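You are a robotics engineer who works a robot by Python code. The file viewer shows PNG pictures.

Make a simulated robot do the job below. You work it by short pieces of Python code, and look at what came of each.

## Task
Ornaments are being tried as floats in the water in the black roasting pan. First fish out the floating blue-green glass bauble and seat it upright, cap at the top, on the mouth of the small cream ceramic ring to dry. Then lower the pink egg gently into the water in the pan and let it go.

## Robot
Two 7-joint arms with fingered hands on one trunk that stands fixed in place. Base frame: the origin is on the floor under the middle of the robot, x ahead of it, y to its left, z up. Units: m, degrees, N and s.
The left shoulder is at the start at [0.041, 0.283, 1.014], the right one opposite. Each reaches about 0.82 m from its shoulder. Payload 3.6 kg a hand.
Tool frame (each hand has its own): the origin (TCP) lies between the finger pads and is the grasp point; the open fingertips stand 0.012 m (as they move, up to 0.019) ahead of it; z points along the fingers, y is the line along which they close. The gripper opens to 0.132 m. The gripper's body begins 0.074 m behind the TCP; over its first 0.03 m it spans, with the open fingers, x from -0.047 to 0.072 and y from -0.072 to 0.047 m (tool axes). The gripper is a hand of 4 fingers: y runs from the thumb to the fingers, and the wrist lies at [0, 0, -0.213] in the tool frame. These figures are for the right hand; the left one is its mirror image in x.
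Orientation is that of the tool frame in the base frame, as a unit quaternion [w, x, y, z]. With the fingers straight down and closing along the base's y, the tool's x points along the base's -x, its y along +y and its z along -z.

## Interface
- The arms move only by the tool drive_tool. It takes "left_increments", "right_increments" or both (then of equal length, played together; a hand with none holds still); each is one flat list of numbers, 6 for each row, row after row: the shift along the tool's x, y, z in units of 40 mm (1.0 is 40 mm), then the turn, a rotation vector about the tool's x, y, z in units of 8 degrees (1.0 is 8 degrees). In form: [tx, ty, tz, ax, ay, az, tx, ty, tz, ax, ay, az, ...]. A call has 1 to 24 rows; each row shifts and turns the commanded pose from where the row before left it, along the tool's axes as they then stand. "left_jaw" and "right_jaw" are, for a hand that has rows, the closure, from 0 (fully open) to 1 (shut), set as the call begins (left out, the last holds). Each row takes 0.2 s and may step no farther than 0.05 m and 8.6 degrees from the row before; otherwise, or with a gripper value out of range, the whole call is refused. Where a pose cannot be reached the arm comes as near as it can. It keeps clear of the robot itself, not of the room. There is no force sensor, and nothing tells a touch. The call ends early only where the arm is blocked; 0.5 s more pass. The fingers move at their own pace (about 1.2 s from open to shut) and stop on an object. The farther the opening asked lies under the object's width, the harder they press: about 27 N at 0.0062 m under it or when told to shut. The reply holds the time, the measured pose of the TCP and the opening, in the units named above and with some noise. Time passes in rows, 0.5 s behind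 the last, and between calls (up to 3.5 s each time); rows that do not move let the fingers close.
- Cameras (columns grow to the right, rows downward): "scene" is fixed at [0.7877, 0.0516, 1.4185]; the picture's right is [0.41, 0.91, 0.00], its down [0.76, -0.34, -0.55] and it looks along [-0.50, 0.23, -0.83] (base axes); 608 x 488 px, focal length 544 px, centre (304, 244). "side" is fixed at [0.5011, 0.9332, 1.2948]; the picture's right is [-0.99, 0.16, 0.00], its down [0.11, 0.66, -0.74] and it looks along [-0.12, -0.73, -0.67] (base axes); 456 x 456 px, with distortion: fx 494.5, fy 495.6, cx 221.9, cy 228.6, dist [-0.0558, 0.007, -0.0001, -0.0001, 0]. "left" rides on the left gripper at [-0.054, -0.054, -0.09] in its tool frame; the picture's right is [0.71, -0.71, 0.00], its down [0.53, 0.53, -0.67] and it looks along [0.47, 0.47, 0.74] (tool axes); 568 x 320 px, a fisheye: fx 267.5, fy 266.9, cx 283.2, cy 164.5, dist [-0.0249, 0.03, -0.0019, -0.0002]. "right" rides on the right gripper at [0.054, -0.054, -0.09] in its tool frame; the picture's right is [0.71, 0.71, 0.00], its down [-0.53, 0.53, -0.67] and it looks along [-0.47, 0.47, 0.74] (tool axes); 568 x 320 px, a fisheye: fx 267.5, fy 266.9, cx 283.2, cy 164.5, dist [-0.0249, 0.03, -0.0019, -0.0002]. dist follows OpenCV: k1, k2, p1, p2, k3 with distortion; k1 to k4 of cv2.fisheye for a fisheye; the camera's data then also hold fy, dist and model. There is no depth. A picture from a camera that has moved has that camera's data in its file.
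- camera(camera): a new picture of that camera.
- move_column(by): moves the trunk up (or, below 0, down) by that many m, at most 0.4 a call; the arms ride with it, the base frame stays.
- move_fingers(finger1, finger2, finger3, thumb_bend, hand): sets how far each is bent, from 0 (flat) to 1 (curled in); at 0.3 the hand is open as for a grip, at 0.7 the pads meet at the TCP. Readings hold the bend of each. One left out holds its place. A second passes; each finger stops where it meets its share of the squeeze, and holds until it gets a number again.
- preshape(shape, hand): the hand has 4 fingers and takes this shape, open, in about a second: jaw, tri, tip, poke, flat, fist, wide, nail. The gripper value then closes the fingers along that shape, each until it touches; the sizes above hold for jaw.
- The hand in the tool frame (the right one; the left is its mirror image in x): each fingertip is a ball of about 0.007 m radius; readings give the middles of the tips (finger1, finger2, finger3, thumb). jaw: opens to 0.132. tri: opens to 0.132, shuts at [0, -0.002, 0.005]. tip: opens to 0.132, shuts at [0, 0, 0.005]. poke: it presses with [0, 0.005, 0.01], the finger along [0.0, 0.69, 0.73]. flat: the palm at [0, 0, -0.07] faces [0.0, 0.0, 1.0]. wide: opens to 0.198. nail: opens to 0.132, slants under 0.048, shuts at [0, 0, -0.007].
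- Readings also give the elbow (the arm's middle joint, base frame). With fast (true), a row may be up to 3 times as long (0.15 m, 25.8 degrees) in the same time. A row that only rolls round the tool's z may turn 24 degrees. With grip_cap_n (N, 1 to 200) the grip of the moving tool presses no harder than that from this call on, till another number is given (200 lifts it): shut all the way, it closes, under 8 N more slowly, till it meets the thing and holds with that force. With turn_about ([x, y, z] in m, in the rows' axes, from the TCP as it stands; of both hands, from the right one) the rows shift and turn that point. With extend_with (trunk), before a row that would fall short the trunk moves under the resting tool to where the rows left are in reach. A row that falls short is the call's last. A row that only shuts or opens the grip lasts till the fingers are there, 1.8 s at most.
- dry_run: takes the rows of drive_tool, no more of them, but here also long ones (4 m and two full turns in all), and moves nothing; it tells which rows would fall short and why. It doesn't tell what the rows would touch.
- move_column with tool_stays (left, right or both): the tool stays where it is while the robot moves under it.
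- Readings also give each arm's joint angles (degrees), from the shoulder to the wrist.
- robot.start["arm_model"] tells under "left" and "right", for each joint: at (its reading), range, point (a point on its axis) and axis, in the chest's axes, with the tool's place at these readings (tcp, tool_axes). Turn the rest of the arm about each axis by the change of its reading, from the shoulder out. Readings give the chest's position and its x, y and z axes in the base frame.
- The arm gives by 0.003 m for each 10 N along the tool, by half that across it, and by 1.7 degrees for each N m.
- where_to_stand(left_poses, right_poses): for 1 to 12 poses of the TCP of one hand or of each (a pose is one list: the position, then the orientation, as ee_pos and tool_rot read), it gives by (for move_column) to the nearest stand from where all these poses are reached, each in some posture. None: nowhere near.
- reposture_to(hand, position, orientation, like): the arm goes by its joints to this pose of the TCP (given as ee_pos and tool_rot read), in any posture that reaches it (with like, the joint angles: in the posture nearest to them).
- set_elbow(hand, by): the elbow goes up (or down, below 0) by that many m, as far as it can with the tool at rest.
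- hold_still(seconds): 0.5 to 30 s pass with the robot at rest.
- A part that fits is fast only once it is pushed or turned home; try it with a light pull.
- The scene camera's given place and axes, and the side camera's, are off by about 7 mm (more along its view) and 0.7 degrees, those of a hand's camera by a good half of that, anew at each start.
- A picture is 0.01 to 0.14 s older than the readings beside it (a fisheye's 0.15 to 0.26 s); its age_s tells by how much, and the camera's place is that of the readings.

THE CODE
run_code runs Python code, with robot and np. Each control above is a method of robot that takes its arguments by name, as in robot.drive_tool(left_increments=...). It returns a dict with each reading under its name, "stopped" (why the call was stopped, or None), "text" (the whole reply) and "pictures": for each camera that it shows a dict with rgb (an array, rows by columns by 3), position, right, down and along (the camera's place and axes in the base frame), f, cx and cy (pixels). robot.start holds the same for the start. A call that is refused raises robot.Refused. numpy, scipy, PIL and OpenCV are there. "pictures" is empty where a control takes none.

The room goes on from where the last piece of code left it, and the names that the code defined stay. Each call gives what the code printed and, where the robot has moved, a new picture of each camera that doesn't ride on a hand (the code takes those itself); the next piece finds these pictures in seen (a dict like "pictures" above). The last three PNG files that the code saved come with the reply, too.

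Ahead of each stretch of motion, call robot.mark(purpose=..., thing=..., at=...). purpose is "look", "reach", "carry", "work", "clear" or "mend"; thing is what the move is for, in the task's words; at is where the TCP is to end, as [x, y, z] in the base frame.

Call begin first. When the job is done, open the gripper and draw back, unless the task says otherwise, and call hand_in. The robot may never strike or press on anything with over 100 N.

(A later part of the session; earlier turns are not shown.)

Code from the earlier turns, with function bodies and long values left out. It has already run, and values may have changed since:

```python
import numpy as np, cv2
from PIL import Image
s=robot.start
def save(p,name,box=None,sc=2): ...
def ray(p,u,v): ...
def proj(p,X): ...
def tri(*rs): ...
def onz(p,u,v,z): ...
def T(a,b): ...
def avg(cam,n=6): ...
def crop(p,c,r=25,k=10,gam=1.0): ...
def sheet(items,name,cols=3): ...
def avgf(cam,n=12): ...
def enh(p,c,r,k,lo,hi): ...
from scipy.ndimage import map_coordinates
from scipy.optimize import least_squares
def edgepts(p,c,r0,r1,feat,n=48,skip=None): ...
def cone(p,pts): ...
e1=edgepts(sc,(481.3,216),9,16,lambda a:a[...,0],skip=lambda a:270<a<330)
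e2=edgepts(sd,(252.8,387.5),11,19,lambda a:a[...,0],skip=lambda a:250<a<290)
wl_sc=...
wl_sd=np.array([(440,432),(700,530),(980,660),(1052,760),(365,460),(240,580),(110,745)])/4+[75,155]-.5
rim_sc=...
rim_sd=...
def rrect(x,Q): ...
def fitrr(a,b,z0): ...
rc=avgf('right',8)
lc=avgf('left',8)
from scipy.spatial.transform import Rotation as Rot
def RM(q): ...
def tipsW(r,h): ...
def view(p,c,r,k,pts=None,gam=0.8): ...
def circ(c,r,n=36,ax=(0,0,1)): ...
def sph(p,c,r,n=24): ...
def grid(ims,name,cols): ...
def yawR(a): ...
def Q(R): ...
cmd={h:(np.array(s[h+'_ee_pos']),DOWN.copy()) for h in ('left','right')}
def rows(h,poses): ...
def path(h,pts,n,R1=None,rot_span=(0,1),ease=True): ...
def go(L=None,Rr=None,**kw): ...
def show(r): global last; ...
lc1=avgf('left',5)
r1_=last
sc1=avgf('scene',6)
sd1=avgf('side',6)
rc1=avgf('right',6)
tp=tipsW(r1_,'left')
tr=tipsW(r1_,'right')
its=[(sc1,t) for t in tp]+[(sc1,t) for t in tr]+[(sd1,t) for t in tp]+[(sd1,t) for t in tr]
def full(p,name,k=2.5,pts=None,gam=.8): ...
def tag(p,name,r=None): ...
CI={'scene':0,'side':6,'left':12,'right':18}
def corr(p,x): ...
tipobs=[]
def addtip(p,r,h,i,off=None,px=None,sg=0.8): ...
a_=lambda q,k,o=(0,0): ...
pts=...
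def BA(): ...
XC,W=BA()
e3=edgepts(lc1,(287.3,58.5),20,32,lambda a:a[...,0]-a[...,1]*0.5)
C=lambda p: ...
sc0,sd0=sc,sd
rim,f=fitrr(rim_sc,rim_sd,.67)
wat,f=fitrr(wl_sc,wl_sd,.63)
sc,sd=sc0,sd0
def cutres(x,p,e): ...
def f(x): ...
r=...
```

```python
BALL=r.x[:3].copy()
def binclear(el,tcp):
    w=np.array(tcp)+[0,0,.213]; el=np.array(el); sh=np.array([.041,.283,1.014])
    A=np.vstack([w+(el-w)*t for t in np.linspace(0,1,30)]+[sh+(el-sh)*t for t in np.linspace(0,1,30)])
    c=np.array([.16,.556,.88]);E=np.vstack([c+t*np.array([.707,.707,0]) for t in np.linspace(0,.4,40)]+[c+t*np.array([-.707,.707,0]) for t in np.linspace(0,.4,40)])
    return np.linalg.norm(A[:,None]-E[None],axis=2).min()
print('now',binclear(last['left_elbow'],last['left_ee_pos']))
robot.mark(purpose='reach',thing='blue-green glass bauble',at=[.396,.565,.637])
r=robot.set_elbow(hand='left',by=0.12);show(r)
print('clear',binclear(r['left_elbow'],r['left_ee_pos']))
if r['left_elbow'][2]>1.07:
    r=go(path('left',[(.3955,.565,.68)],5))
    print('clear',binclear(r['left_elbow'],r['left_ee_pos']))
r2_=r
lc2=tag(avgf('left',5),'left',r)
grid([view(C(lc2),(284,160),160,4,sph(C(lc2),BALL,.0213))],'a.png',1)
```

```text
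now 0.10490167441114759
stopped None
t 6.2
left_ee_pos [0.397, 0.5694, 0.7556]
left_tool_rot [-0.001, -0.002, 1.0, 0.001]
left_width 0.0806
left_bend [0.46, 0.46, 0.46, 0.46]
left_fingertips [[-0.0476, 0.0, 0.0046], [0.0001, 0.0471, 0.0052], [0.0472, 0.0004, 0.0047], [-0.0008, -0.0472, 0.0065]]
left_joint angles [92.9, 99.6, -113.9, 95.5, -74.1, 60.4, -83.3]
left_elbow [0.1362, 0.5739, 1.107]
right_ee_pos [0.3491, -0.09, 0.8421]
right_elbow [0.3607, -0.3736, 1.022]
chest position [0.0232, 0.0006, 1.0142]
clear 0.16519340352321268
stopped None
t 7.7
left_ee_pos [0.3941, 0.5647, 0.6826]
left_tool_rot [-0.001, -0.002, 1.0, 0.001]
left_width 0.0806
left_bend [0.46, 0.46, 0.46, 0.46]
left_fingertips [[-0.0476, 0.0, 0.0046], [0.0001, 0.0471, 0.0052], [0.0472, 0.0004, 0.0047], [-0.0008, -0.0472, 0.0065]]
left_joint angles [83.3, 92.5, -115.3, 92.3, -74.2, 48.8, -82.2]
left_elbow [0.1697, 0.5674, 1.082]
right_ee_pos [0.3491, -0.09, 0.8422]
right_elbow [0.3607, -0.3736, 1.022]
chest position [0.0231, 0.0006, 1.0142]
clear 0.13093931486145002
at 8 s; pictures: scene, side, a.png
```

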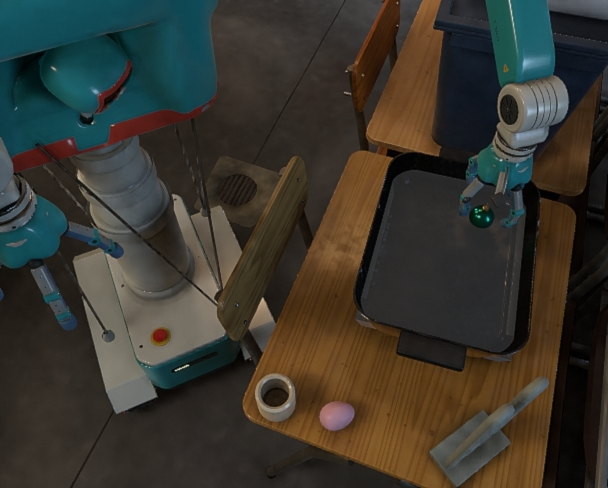

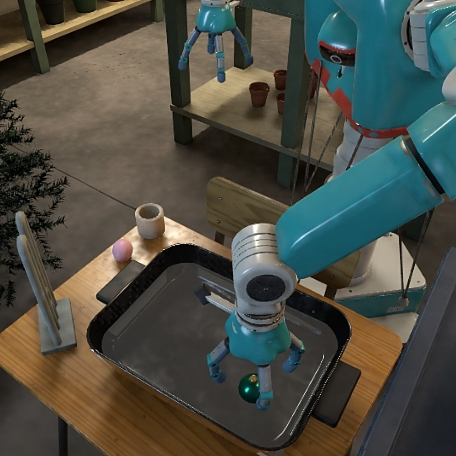

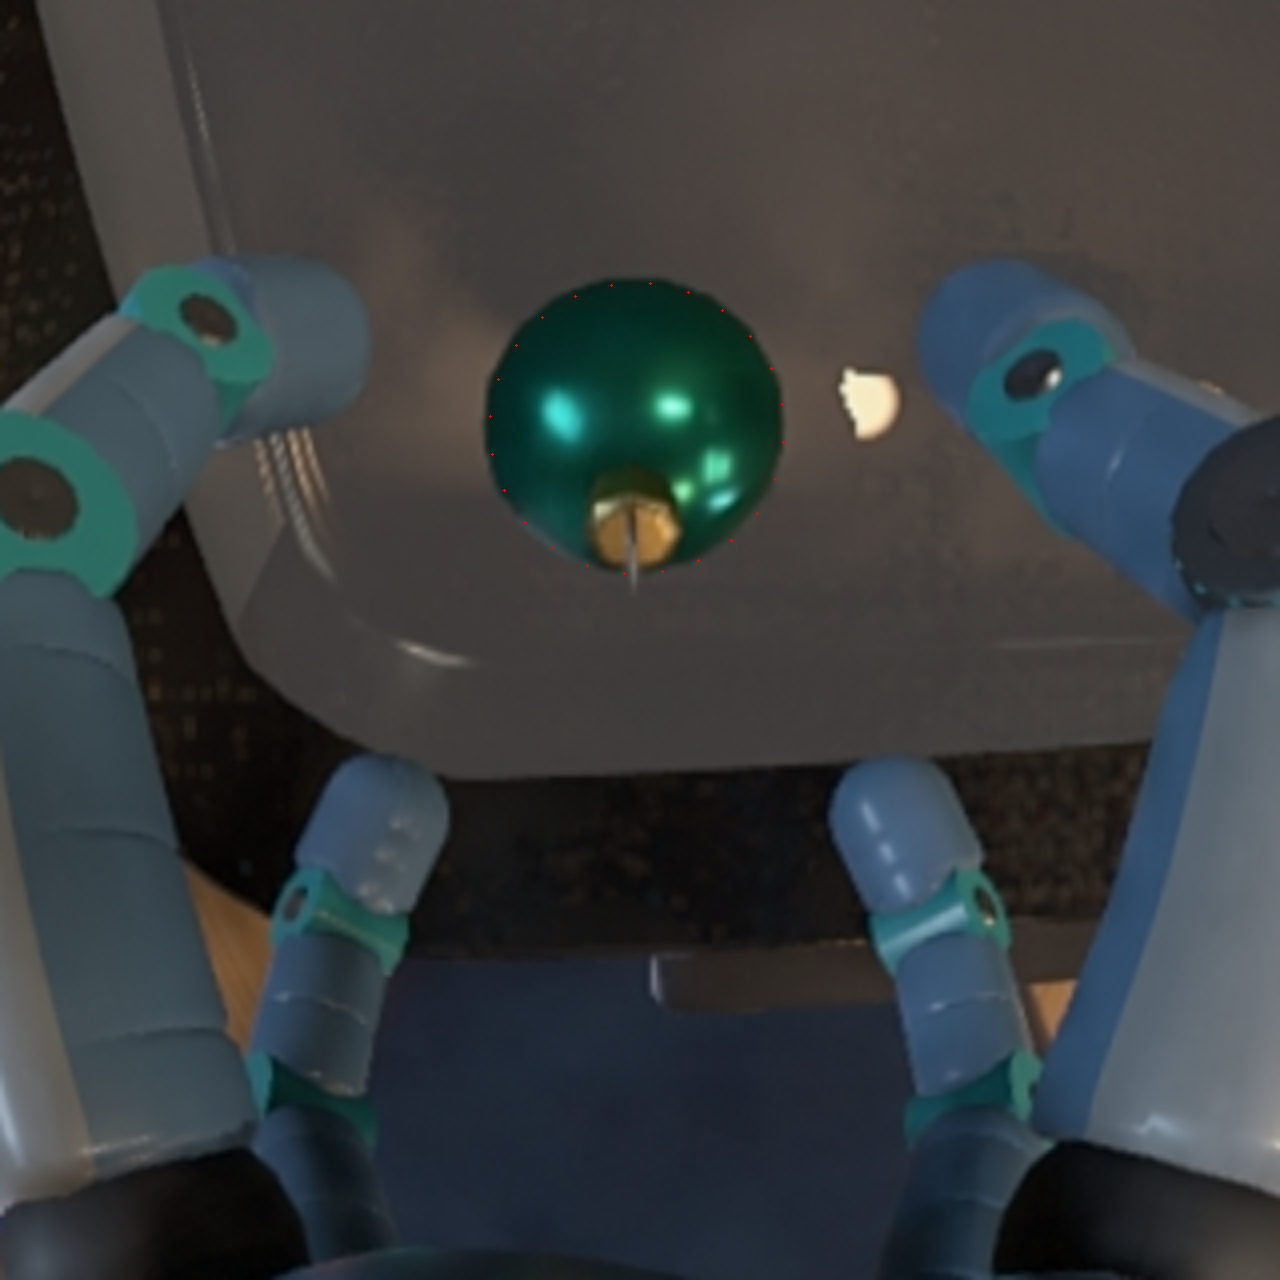

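```python
e4=edgepts(lc2,(282.2,105.5),30,44,lambda a:a[...,0]-a[...,1]*0.5,skip=lambda a:65<a<140)
def f(x): return np.concatenate([cutres(np.r_[x[:3]+x[5+3*i:8+3*i],x[3:4],x[4]+x[7+3*i]],C(p),e)/sg for i,(p,e,sg) in enumerate(((sc,e1,4e-4),(sd,e2,3e-4),(lc1,e3,2e-4),(lc2,e4,1.5e-4)))]+[x[5:]/.0004])
fit=least_squares(f,np.r_[BALL,.0215,.63,np.zeros(12)],loss='soft_l1',x_scale=.001); print(fit.x[:5],fit.cost)
BALL=fit.x[:3].copy()
off=np.array(last['left_ee_pos'])-cmd['left'][0]; print('off',off)
tgt=BALL+[0,0,.0035]
robot.mark(purpose='reach',thing='blue-green glass bauble',at=[float(v) for v in tgt])
r=go(path('left',[tgt-off*0.8],5))
r3_=r
lc3=tag(avgf('left',3),'left',r)
r=go([cmd['left']],left_jaw=1.0,grip_cap_n=5)
r4_=r
lc4=tag(avgf('left',3),'left',r); sc4=tag(avgf('scene',4),'scene'); sd4=tag(avgf('side',4),'side')
grid([view(C(lc3),(284,160),160,2,sph(C(lc3),BALL,.0213)),view(C(lc4),(284,160),160,2,sph(C(lc4),BALL,.0213)),view(C(sc4),proj(sc4,BALL)[0],40,8),view(C(sd4),proj(sd4,BALL)[0],40,8)],'a.png',2)
```

```text
[0.3964 0.5649 0.6338 0.0213 0.6299] 59.868927122483825
off [-0.0014 -0.0003  0.0026]
stopped None
t 8.9
left_ee_pos [0.3973, 0.5649, 0.6377]
left_tool_rot [-0.002, -0.002, 1.0, 0.001]
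left_width 0.0806
left_bend [0.46, 0.46, 0.46, 0.46]
left_fingertips [[-0.0476, 0.0, 0.0046], [0.0001, 0.0471, 0.0052], [0.0472, 0.0004, 0.0047], [-0.0008, -0.0472, 0.0065]]
left_joint angles [77.1, 87.0, -115.1, 87.4, -72.7, 43.1, -83.3]
left_elbow [0.1944, 0.5609, 1.0595]
right_ee_pos [0.3492, -0.0899, 0.8421]
right_elbow [0.3607, -0.3736, 1.022]
chest position [0.0233, 0.0007, 1.0142]
stopped None
t 11.0
left_ee_pos [0.3977, 0.5657, 0.6384]
left_tool_rot [-0.001, -0.002, 1.0, 0.001]
left_width 0.0388
left_bend [0.58, 0.58, 0.58, 0.58]
left_fingertips [[-0.0262, 0.0006, 0.0051], [0.0, 0.0267, 0.0049], [0.0262, -0.0006, 0.006], [-0.0003, -0.0251, 0.0048]]
left_joint angles [77.2, 87.1, -115.1, 87.5, -72.8, 43.1, -83.2]
left_elbow [0.1944, 0.5609, 1.0595]
right_ee_pos [0.3491, -0.0899, 0.8421]
right_elbow [0.3607, -0.3736, 1.022]
chest position [0.0232, 0.0006, 1.0142]
at 11 s; pictures: scene, side, a.png
```

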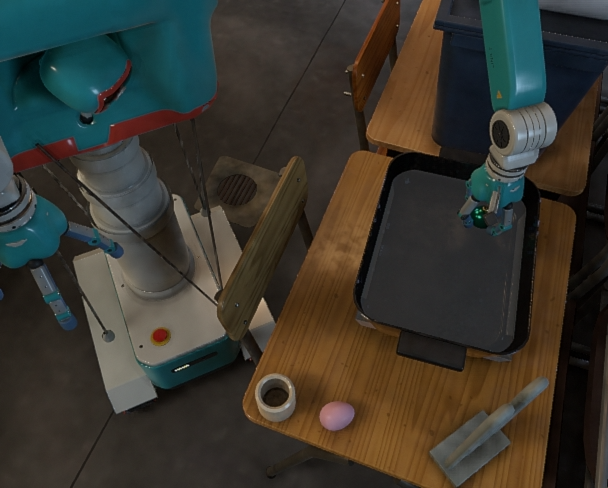

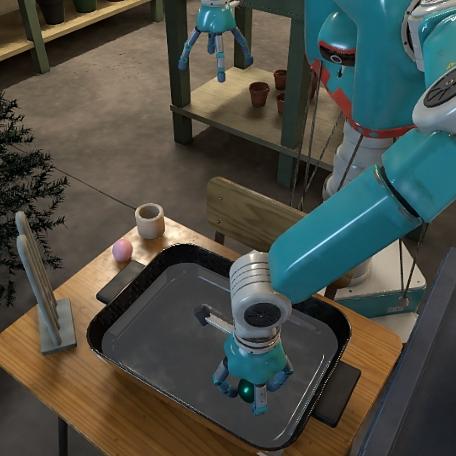

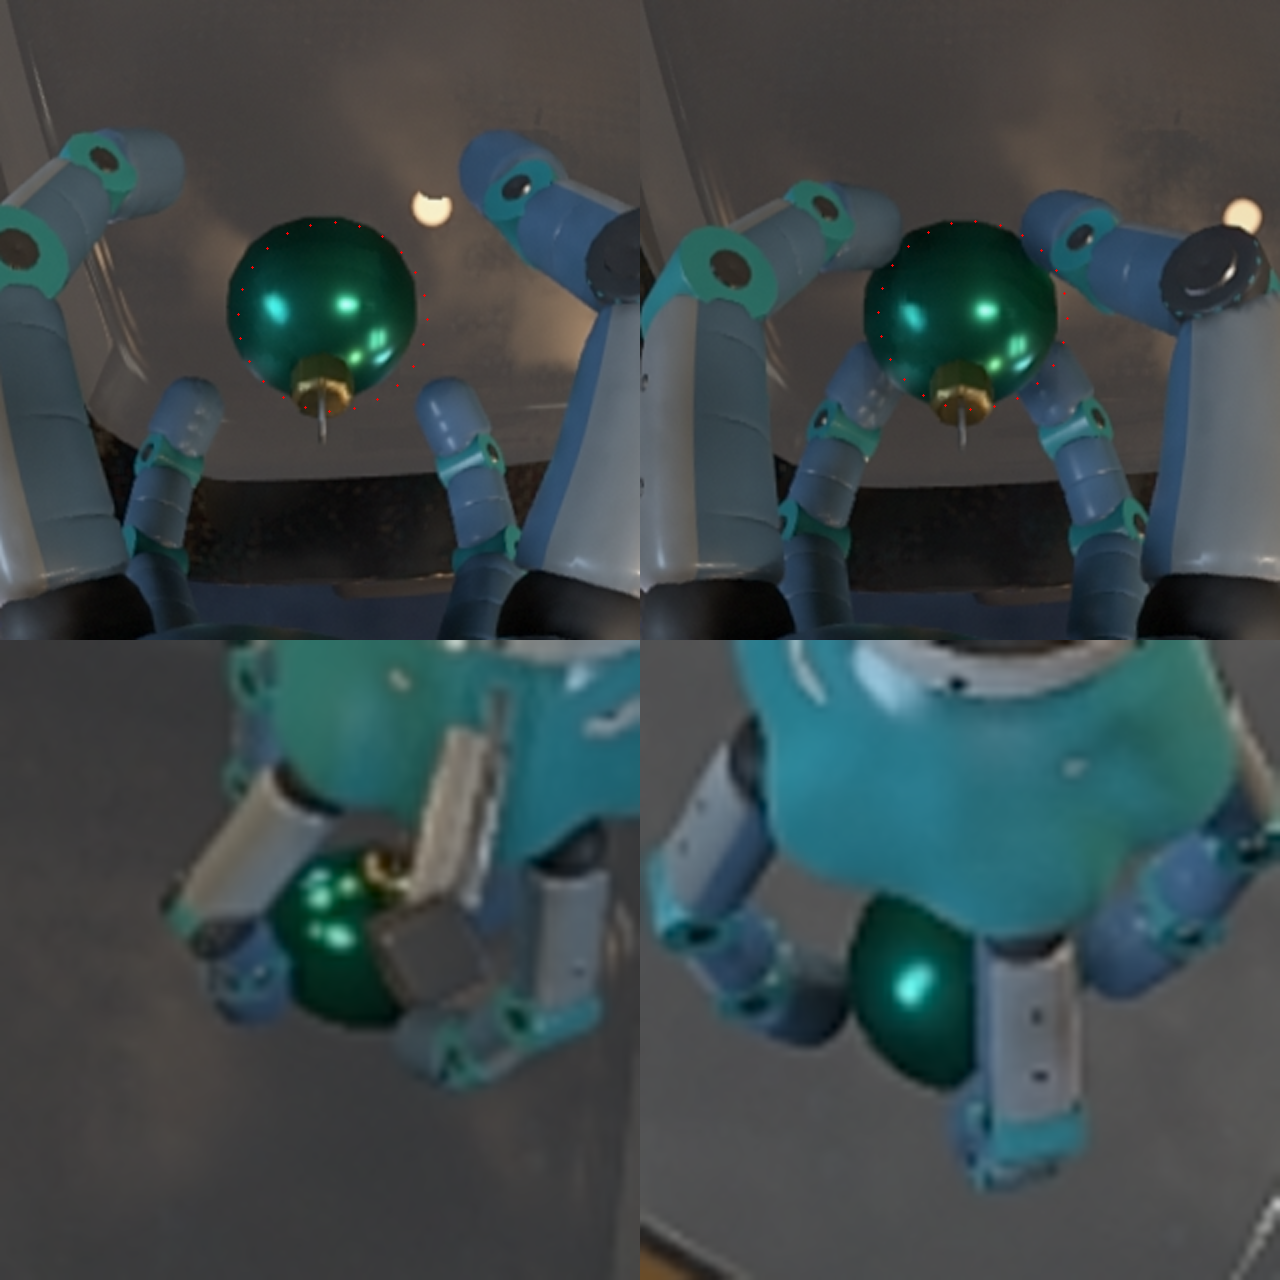

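```python
robot.mark(purpose='carry',thing='blue-green glass bauble',at=[.527,.114,.625])
p0=cmd['left'][0]
r=go(path('left',[p0+[0,0,.04],(.408,.535,.735)],9))
r5_=r
lc5=tag(avgf('left',4),'left',r); sc5=tag(avgf('scene',4),'scene'); sd5=tag(avgf('side',4),'side')
c=np.array(r['left_ee_pos'])-[0,0,.004]
grid([view(C(lc4),(284,160),160,2),view(C(lc5),(284,160),160,2,sph(C(lc5),c,.0213)),view(C(sc5),proj(sc5,c)[0],40,8,sph(C(sc5),c,.0213)),view(C(sd5),proj(sd5,c)[0],40,8,sph(C(sd5),c,.0213))],'a.png',2)
```

```text
stopped None
t 13.4
left_ee_pos [0.4075, 0.5356, 0.7369]
left_tool_rot [-0.001, -0.002, 1.0, 0.001]
left_width 0.0381
left_bend [0.58, 0.58, 0.58, 0.58]
left_fingertips [[-0.0262, 0.0006, 0.0051], [0.0, 0.0267, 0.0049], [0.0262, -0.0006, 0.006], [-0.0003, -0.0251, 0.0048]]
left_joint angles [90.7, 95.7, -112.5, 98.3, -76.7, 57.9, -76.2]
left_elbow [0.1593, 0.5665, 1.0984]
right_ee_pos [0.3492, -0.0899, 0.8421]
right_elbow [0.3607, -0.3736, 1.022]
chest position [0.0233, 0.0007, 1.0139]
at 13 s; pictures: scene, side, a.png
```

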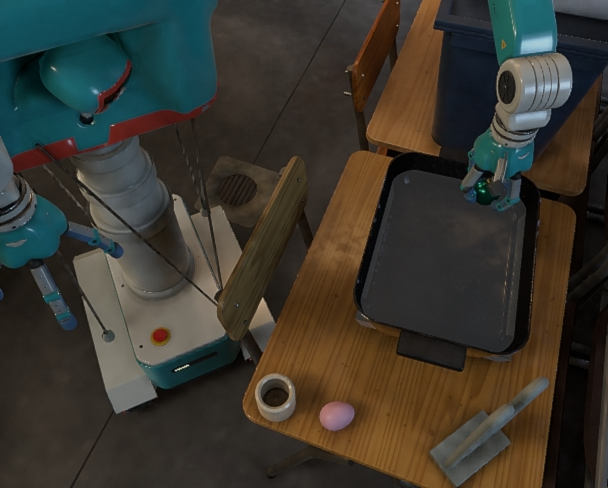

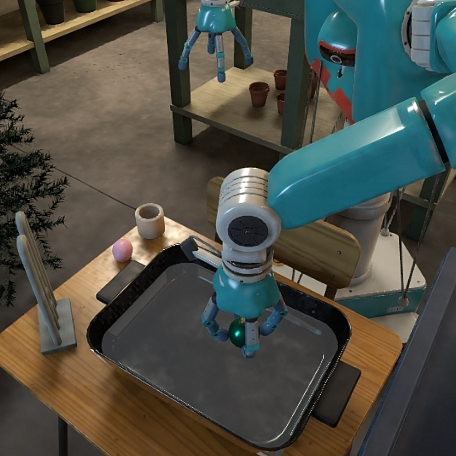

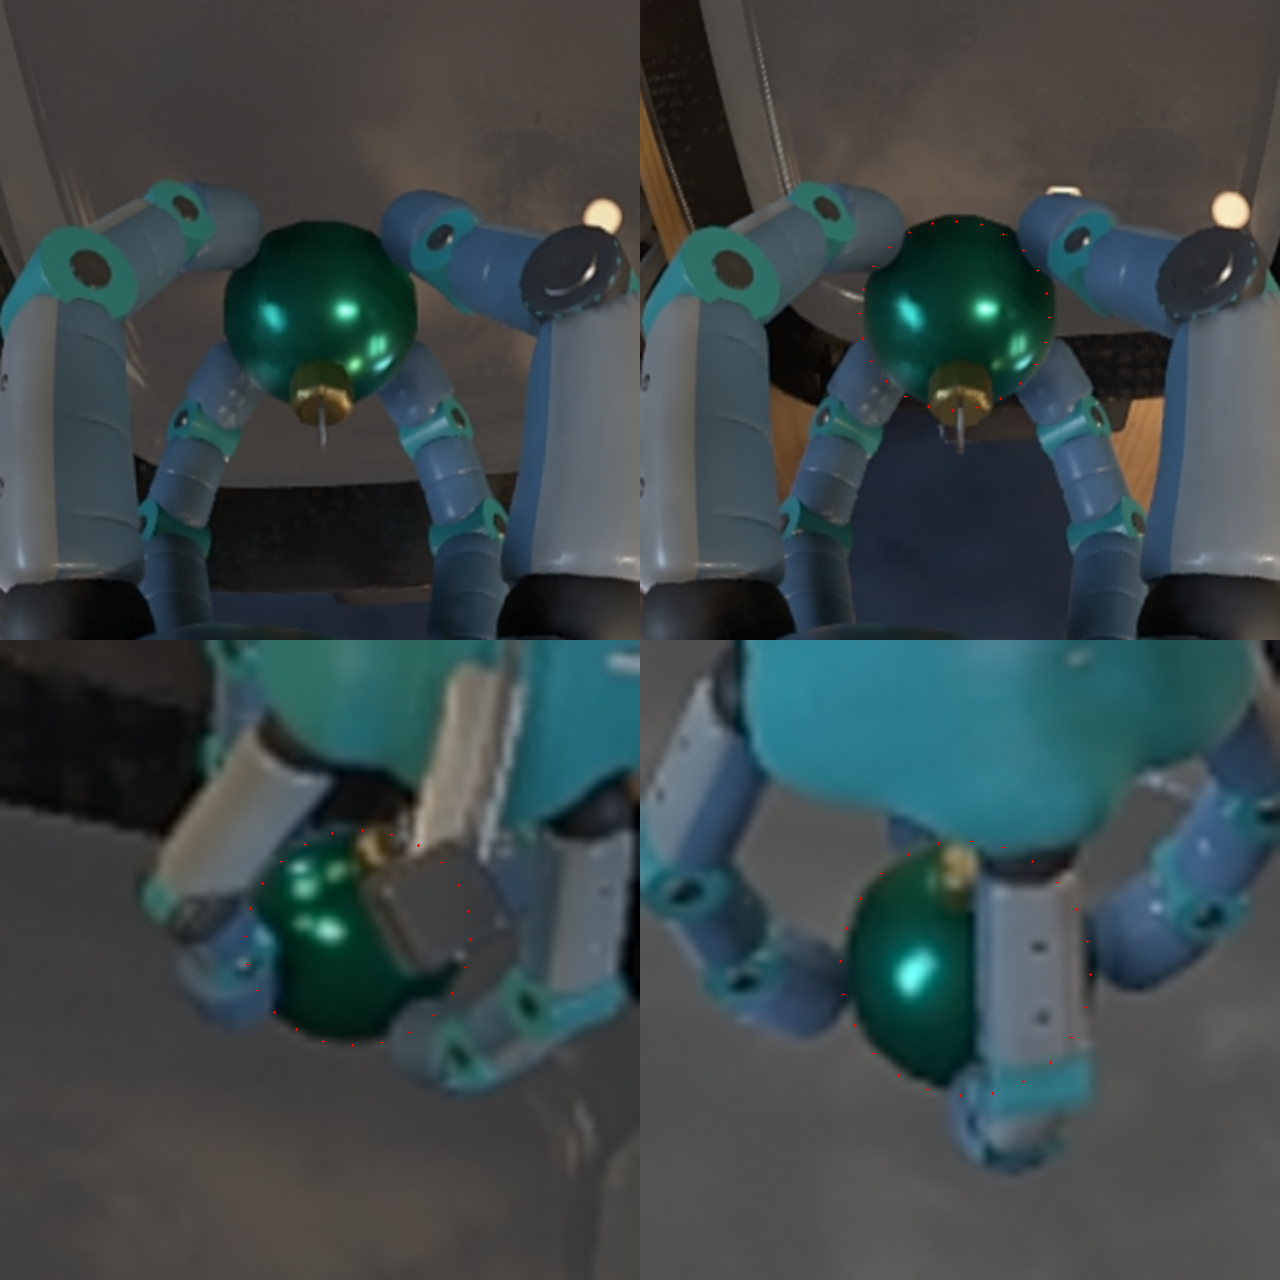

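```python
robot.mark(purpose='carry',thing='blue-green glass bauble',at=[.527,.114,.715])
r=go(path('left',[(.47,.33,.738),(.527,.114,.713)],16))
r6_=r
lc6=tag(avgf('left',6),'left',r); sc6=tag(avgf('scene',4),'scene'); sd6=tag(avgf('side',4),'side'); rc6=tag(avgf('right',4),'right',r)
RG=W['ring']
rp=np.vstack([circ(RG,.021),circ(RG-[0,0,.004],.0297)])
grid([view(C(lc6),(284,110),100,6,rp)],'a.png',1)
full(C(lc6),'b.png',2.5)
```

```text
stopped None
t 17.6
left_ee_pos [0.5253, 0.1143, 0.7143]
left_tool_rot [-0.001, -0.002, 1.0, 0.001]
left_width 0.0381
left_bend [0.58, 0.58, 0.58, 0.58]
left_fingertips [[-0.0262, 0.0006, 0.0051], [0.0, 0.0267, 0.0049], [0.0262, -0.0006, 0.006], [-0.0003, -0.0251, 0.0048]]
left_joint angles [98.7, 34.0, -104.2, 79.1, -75.8, 62.5, -29.9]
left_elbow [0.373, 0.3239, 1.0565]
right_ee_pos [0.3492, -0.0899, 0.8426]
right_elbow [0.3607, -0.3736, 1.022]
chest position [0.0214, 0.0005, 1.0129]
at 18 s; pictures: scene, side, a.png, b.png
```

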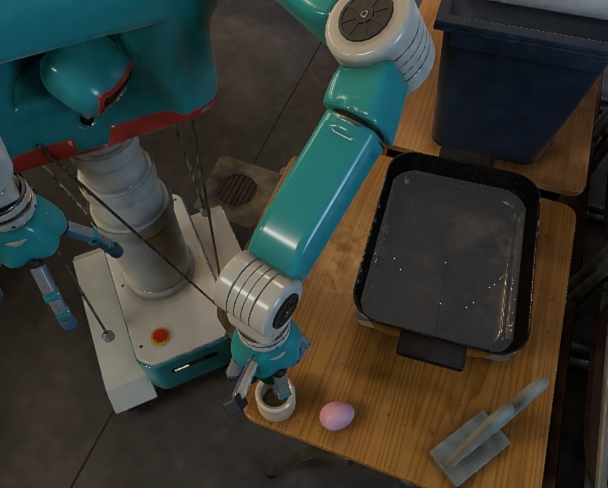

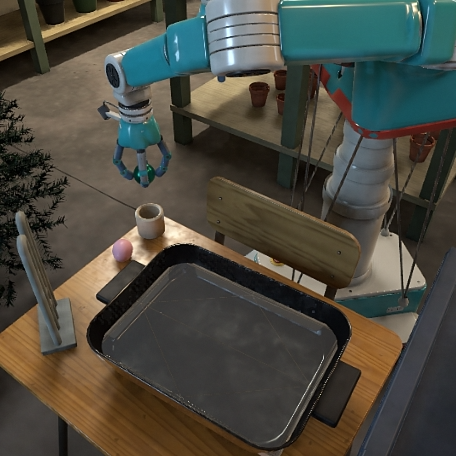

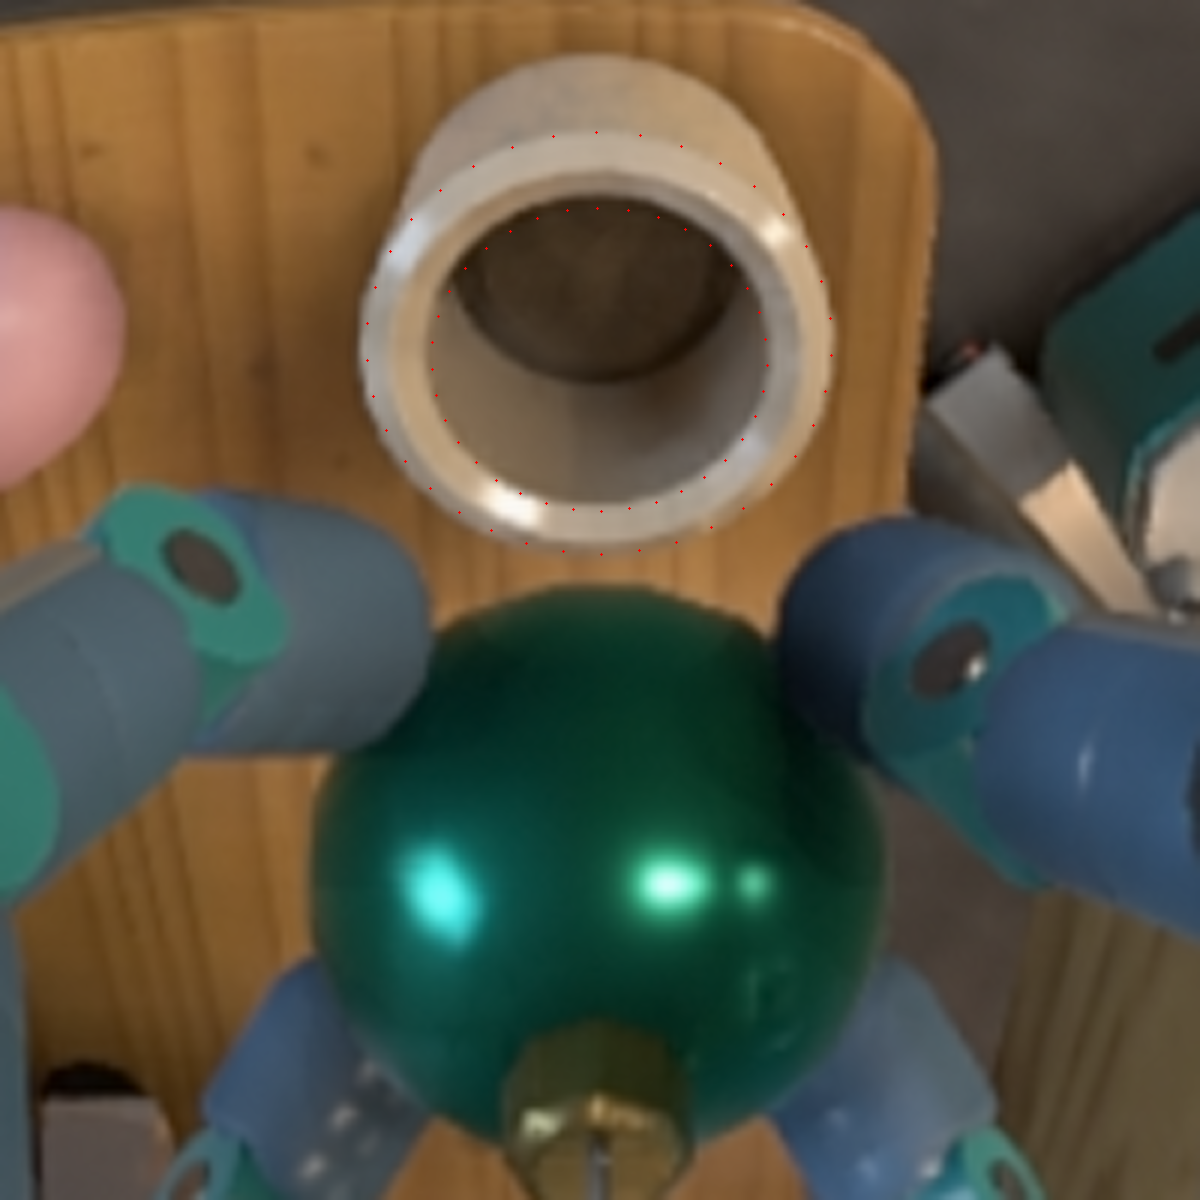

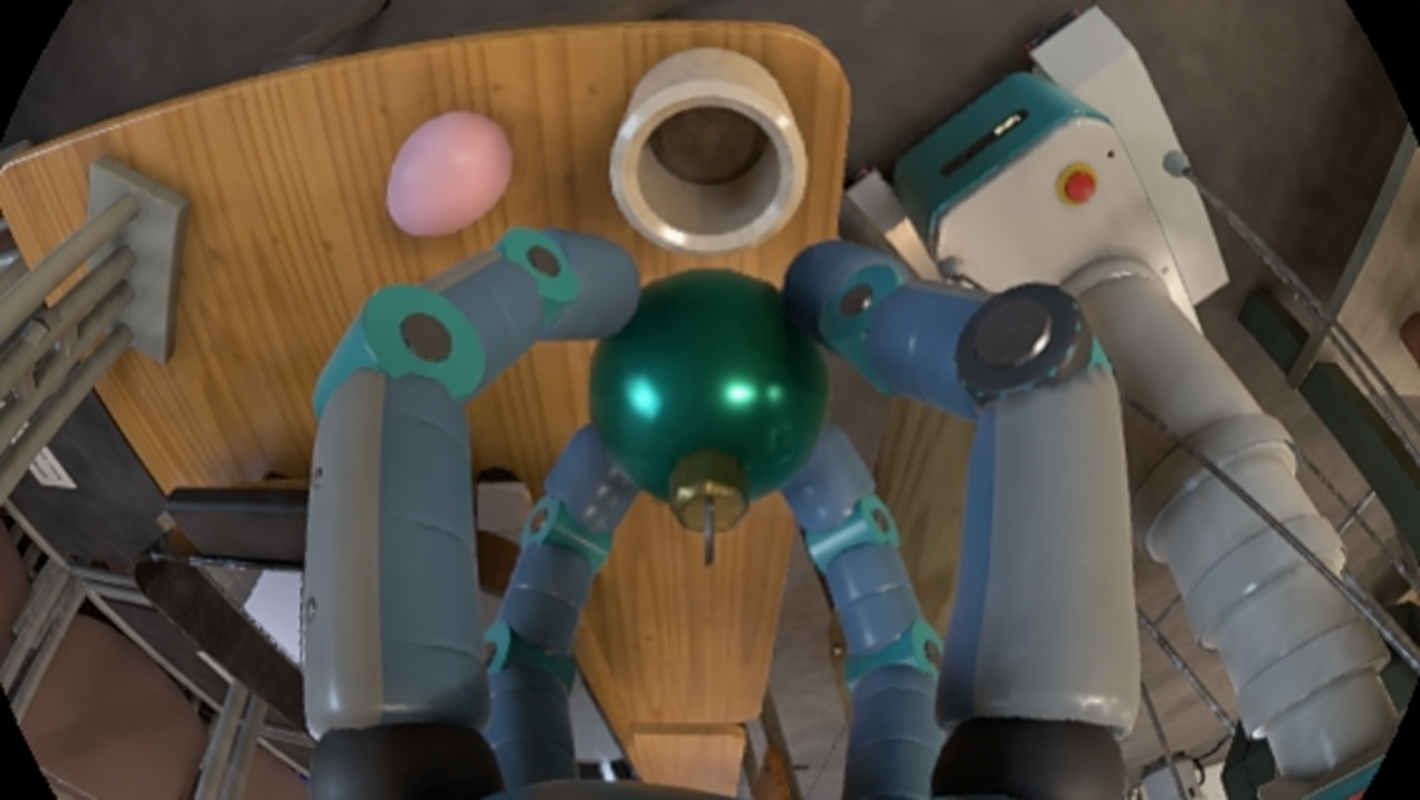

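```python
Image.fromarray(enh(lc6,(283,62),50,12,30,220)).save('a.png')
Image.fromarray(enh(lc6,(283,55),30,20,30,90)).save('b.png')
c=np.array(r6_['left_ee_pos'])-[0,0,.004]
grid([view(C(sd6),proj(sd6,(c+RG)/2)[0],50,8),view(C(rc6),proj(rc6,(c+RG)/2)[0],50,8)],'c.png',2)
F=lc6['fl'].mean(2)
for v in (66,68,70): print(v,F[v,238:330].round().astype(int))
print(F[14:108,283].round().astype(int))
```

```text
66 [ 45  44  44  45  42  53 117 131 130 129 129 134 128 126 126 125 115  92
  84  80  77  75  74  74  74  70  58  43  34  34  35  36  37  37  38  38
  37  36  35  34  33  31  30  29  28  28  27  25  25  25  25  26  26  26
  26  22  21  19  16  14  11  10  13  22  31  37  40  43  47  50  53  58
  61  71  97 118 120 118 116 130 142 147 148 150 126  82  64  71  75  75
  73  74]
68 [ 45  45  45  44  42  59 127 136 135 134 135 136 130 128 130 127 114  91
  86  83  80  79  78  76  76  75  74  72  61  47  38  34  34  34  35  37
  38  38  38  36  35  34  32  30  28  27  26  26  26  25  25  25  25  23
  22  19  15  13  11  12  15  21  28  33  37  39  42  47  50  54  58  62
  64  77 102 124 124 123 122 136 146 147 147 149 115  77  64  73  75  76
  76  76]
70 [ 46  46  46  45  43  57 113 137 141 139 140 140 136 134 136 135 121  91
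  86  85  84  83  82  80  79  77  75  75  74  72  66  57  47  37  33  33
  34  34  34  33  32  31  29  28  26  25  24  24  23  22  22  20  19  17
  15  13  12  14  17  22  28  31  34  36  39  42  46  51  56  59  62  64
  66  75 100 123 125 129 130 139 145 146 146 148 106  71  63  74  75  75
  75  75]
[ 75  75  71  68  73 106 124 125 127 127 125 125 125 125 125 125 123 129
 145 152 151 151 153 149 125 104 104  95  59  30  28  29  29  29  28  31
  34  36  36  37  38  38  37  34  33  33  33  31  30  30  29  27  28  27
  27  26  25  22  18  19  36  42  43  44  46  48  51  54  56  59  60  63
  65  67  69  70  71  72  72  80 122 138 142 141 141 140 117 100  94  93
  94  94  90  64]
at 18 s; pictures: a.png, b.png, c.png
```

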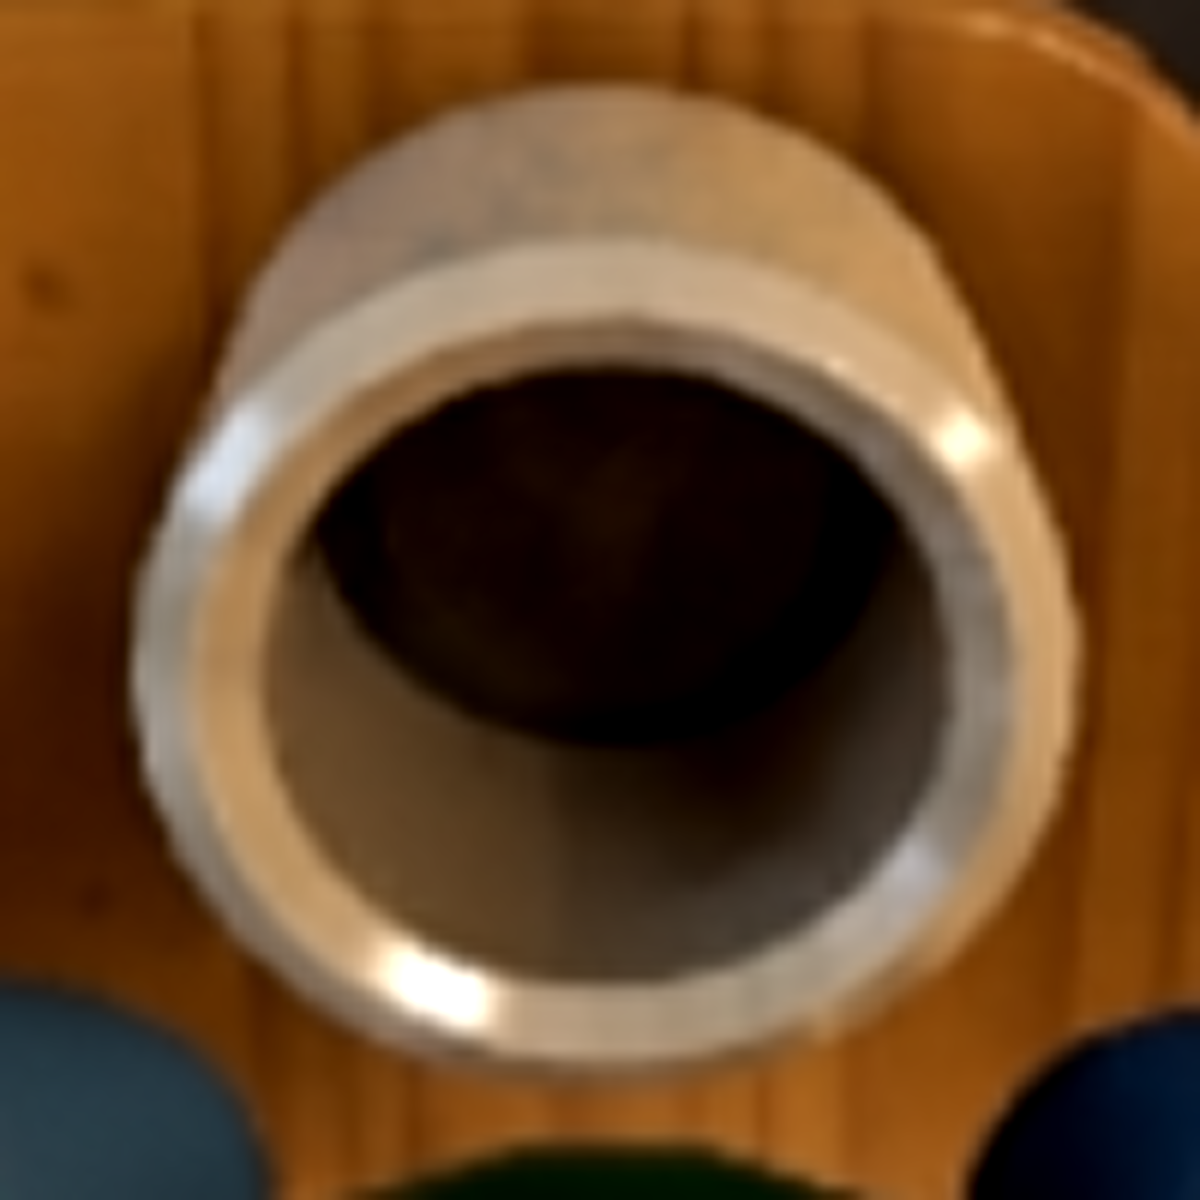

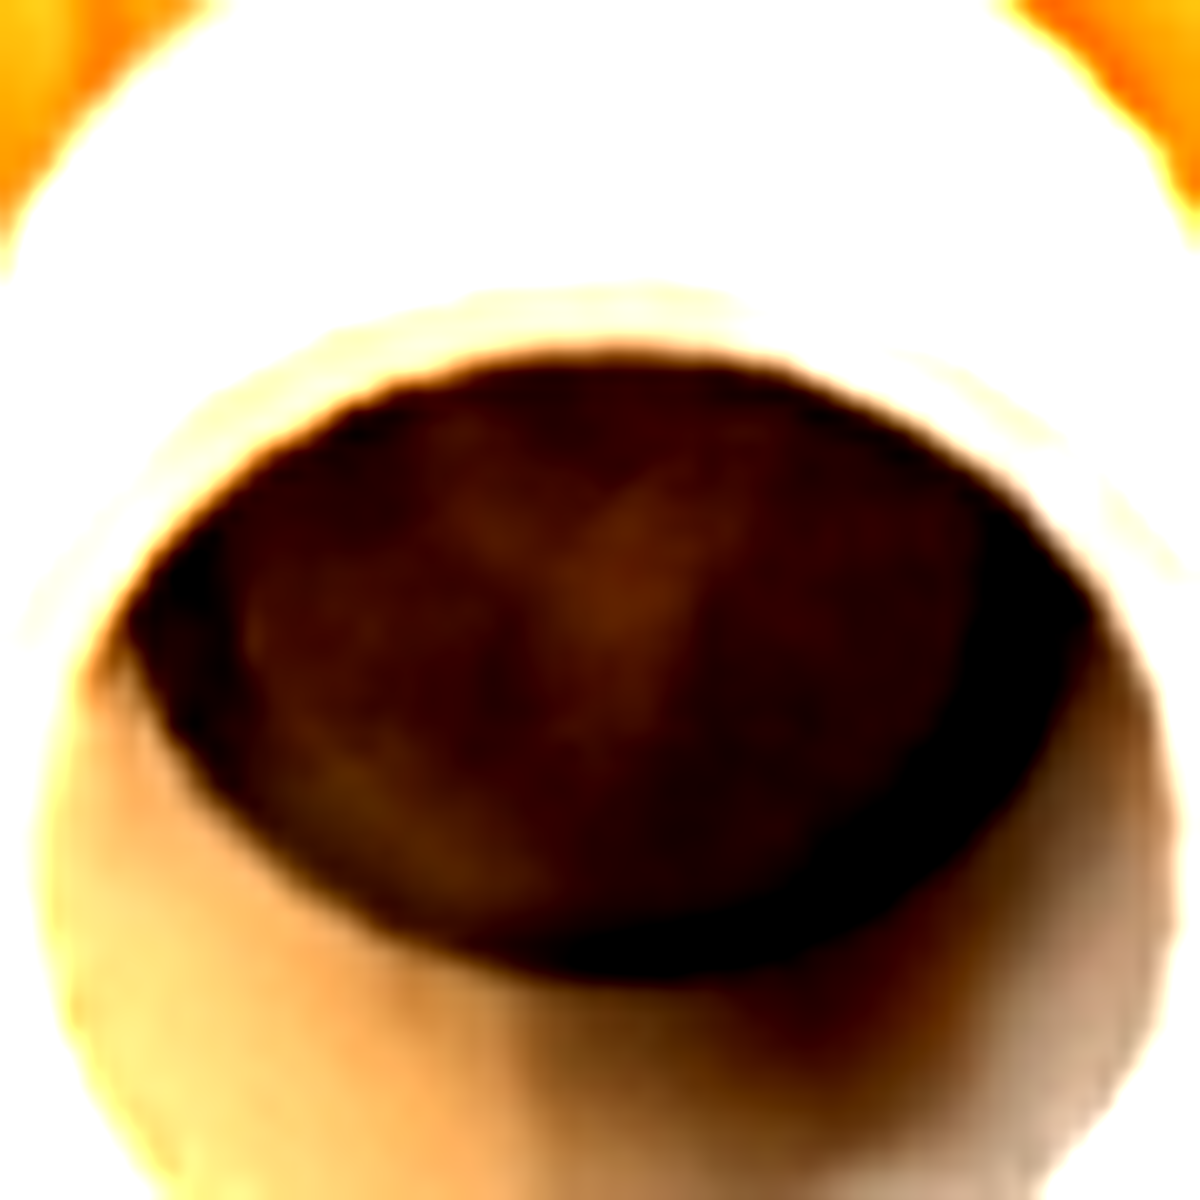

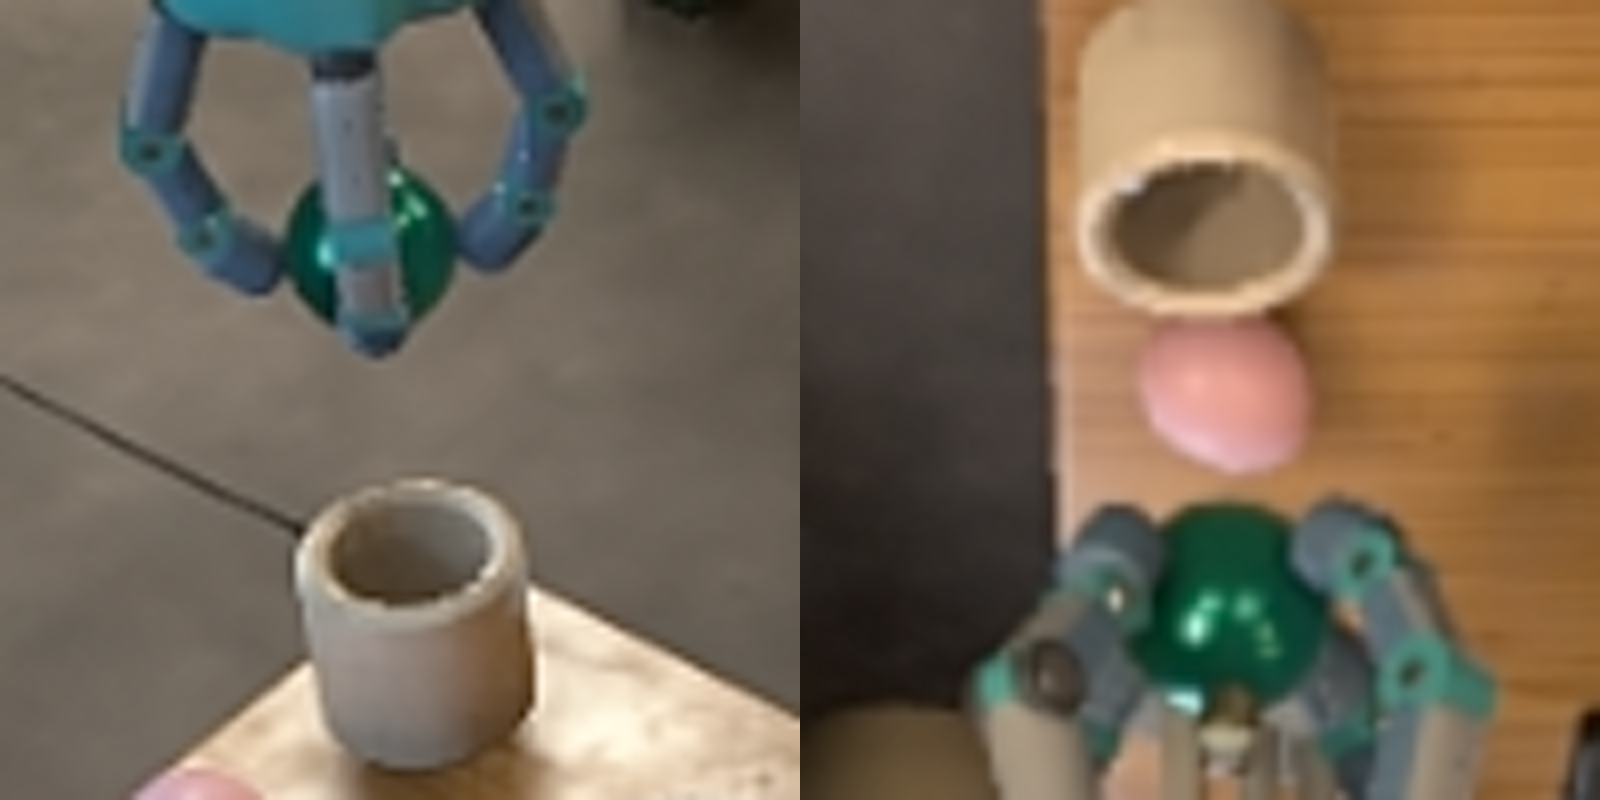

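```python
def curve_edges(p,c,r,w,sign=1,n=60,keep=None):
    # edge points near a projected horizontal circle; sign=+1: brighter outward
    F=p['fl'].mean(2); P0=proj(C(p),circ(c,r,n)); P1=proj(C(p),circ(c,r+.001,n)); out=[]
    for a,b in zip(P0,P1):
        if keep and not keep(a): continue
        d=(b-a)/np.linalg.norm(b-a); t=np.linspace(-w,w,int(20*w)+1)
        v=map_coordinates(F,[a[1]+t*d[1],a[0]+t*d[0]],order=3); g=np.gradient(v)*sign; i=np.argmax(g)
        if 0<i<len(t)-1 and g[i]>.6: out.append(a+t[i]*d)
    return np.array(out)
c0=np.array([.5275,.113,.6095])
EA=[(p,curve_edges(p,c0,.0212,w)) for p,w in ((sc,1.8),(sd,1.3),(rc,1.8),(rc1,1.5),(lc6,2.5))]
print([len(e) for p,e in EA])
for p,e in EA:
    q=C(p); Xs=np.array([onz(q,*u,.6095) for u in e]); ft=least_squares(lambda x:np.linalg.norm(Xs[:,:2]-x[:2],axis=1)-x[2],[.527,.113,.021],loss='soft_l1',f_scale=3e-4); print(p['name'],ft.x,np.std(ft.fun))
eb=edgepts(lc6,(283.4,155.2),43,53,lambda a:a[...,0]+a[...,2]-a[...,1]*1.2,n=90,skip=lambda a:not(a<18 or a>345 or 162<a<197 or 243<a<300 or 60<a<70 or 110<a<120))
rr,an,res=cone(C(lc6),eb);print(an,res.round(1))
for R_ in (.021,.0213,.0216):
    X=rr[0]+rr[1]*R_/np.sin(an); print(R_,X,RM(r6_['left_tool_rot']).T@(X-r6_['left_ee_pos']))
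```

```text
[60, 59, 58, 57, 60]
scene [0.5263 0.1137 0.0217] 0.00018507494088461162
side [0.5272 0.1113 0.0218] 0.0003992331957279004
right [0.5281 0.115  0.0218] 0.0008150684095331593
right [0.5284 0.1148 0.0221] 0.0005523119915521203
left [0.5276 0.1135 0.0218] 0.00015802250930762094
0.18066144991252667 [-0.1  0.1 -0.6 -0.6 -0.9  0.3  0.   0.2 -0.   0.1  0.1  0.3 -0.2 -0.7
 -0.8 -0.8 -0.5  0.   0.1  0.2 -0.3 -0.5 -0.2  0.3  0.2  0.1  0.1  0.4
  0.7 -0.1 -0.2 -0.1  0.3  0.3  0.1 -0.1]
0.021 [0.5283 0.1137 0.7113] [-0.003  -0.0006  0.003 ]
0.0213 [0.5275 0.1145 0.71  ] [-0.0022  0.0002  0.0043]
0.0216 [0.5267 0.1152 0.7087] [-0.0015  0.0009  0.0056]
at 18 s; pictures: none, as the robot has not moved
```

```python
robot.mark(purpose='carry',thing='blue-green glass bauble',at=[.527,.1135,.625])
r=go(path('left',[(.527,.1135,.639)],7))
r7_=r
lc7=tag(avgf('left',6),'left',r); sc7=tag(avgf('scene',6),'scene'); sd7=tag(avgf('side',8),'side'); rc7=tag(avgf('right',8),'right',r)
RG=np.array([.5276,.1135,.6095])
c=np.array(r['left_ee_pos'])-[0,0,.004]
rp=np.vstack([circ(RG,.0218),circ(RG,.0300)])
grid([view(C(lc7),(284,140),100,6,rp)],'a.png',1)
grid([view(C(sd7),proj(C(sd7),(c+RG)/2)[0],32,12),view(C(rc7),proj(C(rc7),(c+RG)/2)[0],32,12)],'b.png',2)
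```

```text
stopped None
t 19.3
left_ee_pos [0.527, 0.115, 0.64]
left_tool_rot [-0.002, -0.002, 1.0, 0.001]
left_width 0.0381
left_bend [0.58, 0.58, 0.58, 0.58]
left_fingertips [[-0.0262, 0.0006, 0.0051], [0.0, 0.0267, 0.0049], [0.0262, -0.0006, 0.006], [-0.0003, -0.0251, 0.0048]]
left_joint angles [91.2, 28.7, -106.2, 72.0, -79.5, 57.6, -31.2]
left_elbow [0.3734, 0.3084, 1.0066]
right_ee_pos [0.3492, -0.09, 0.8426]
right_elbow [0.3607, -0.3736, 1.022]
chest position [0.0215, 0.0004, 1.0129]
at 19 s; pictures: scene, side, a.png, b.png
```

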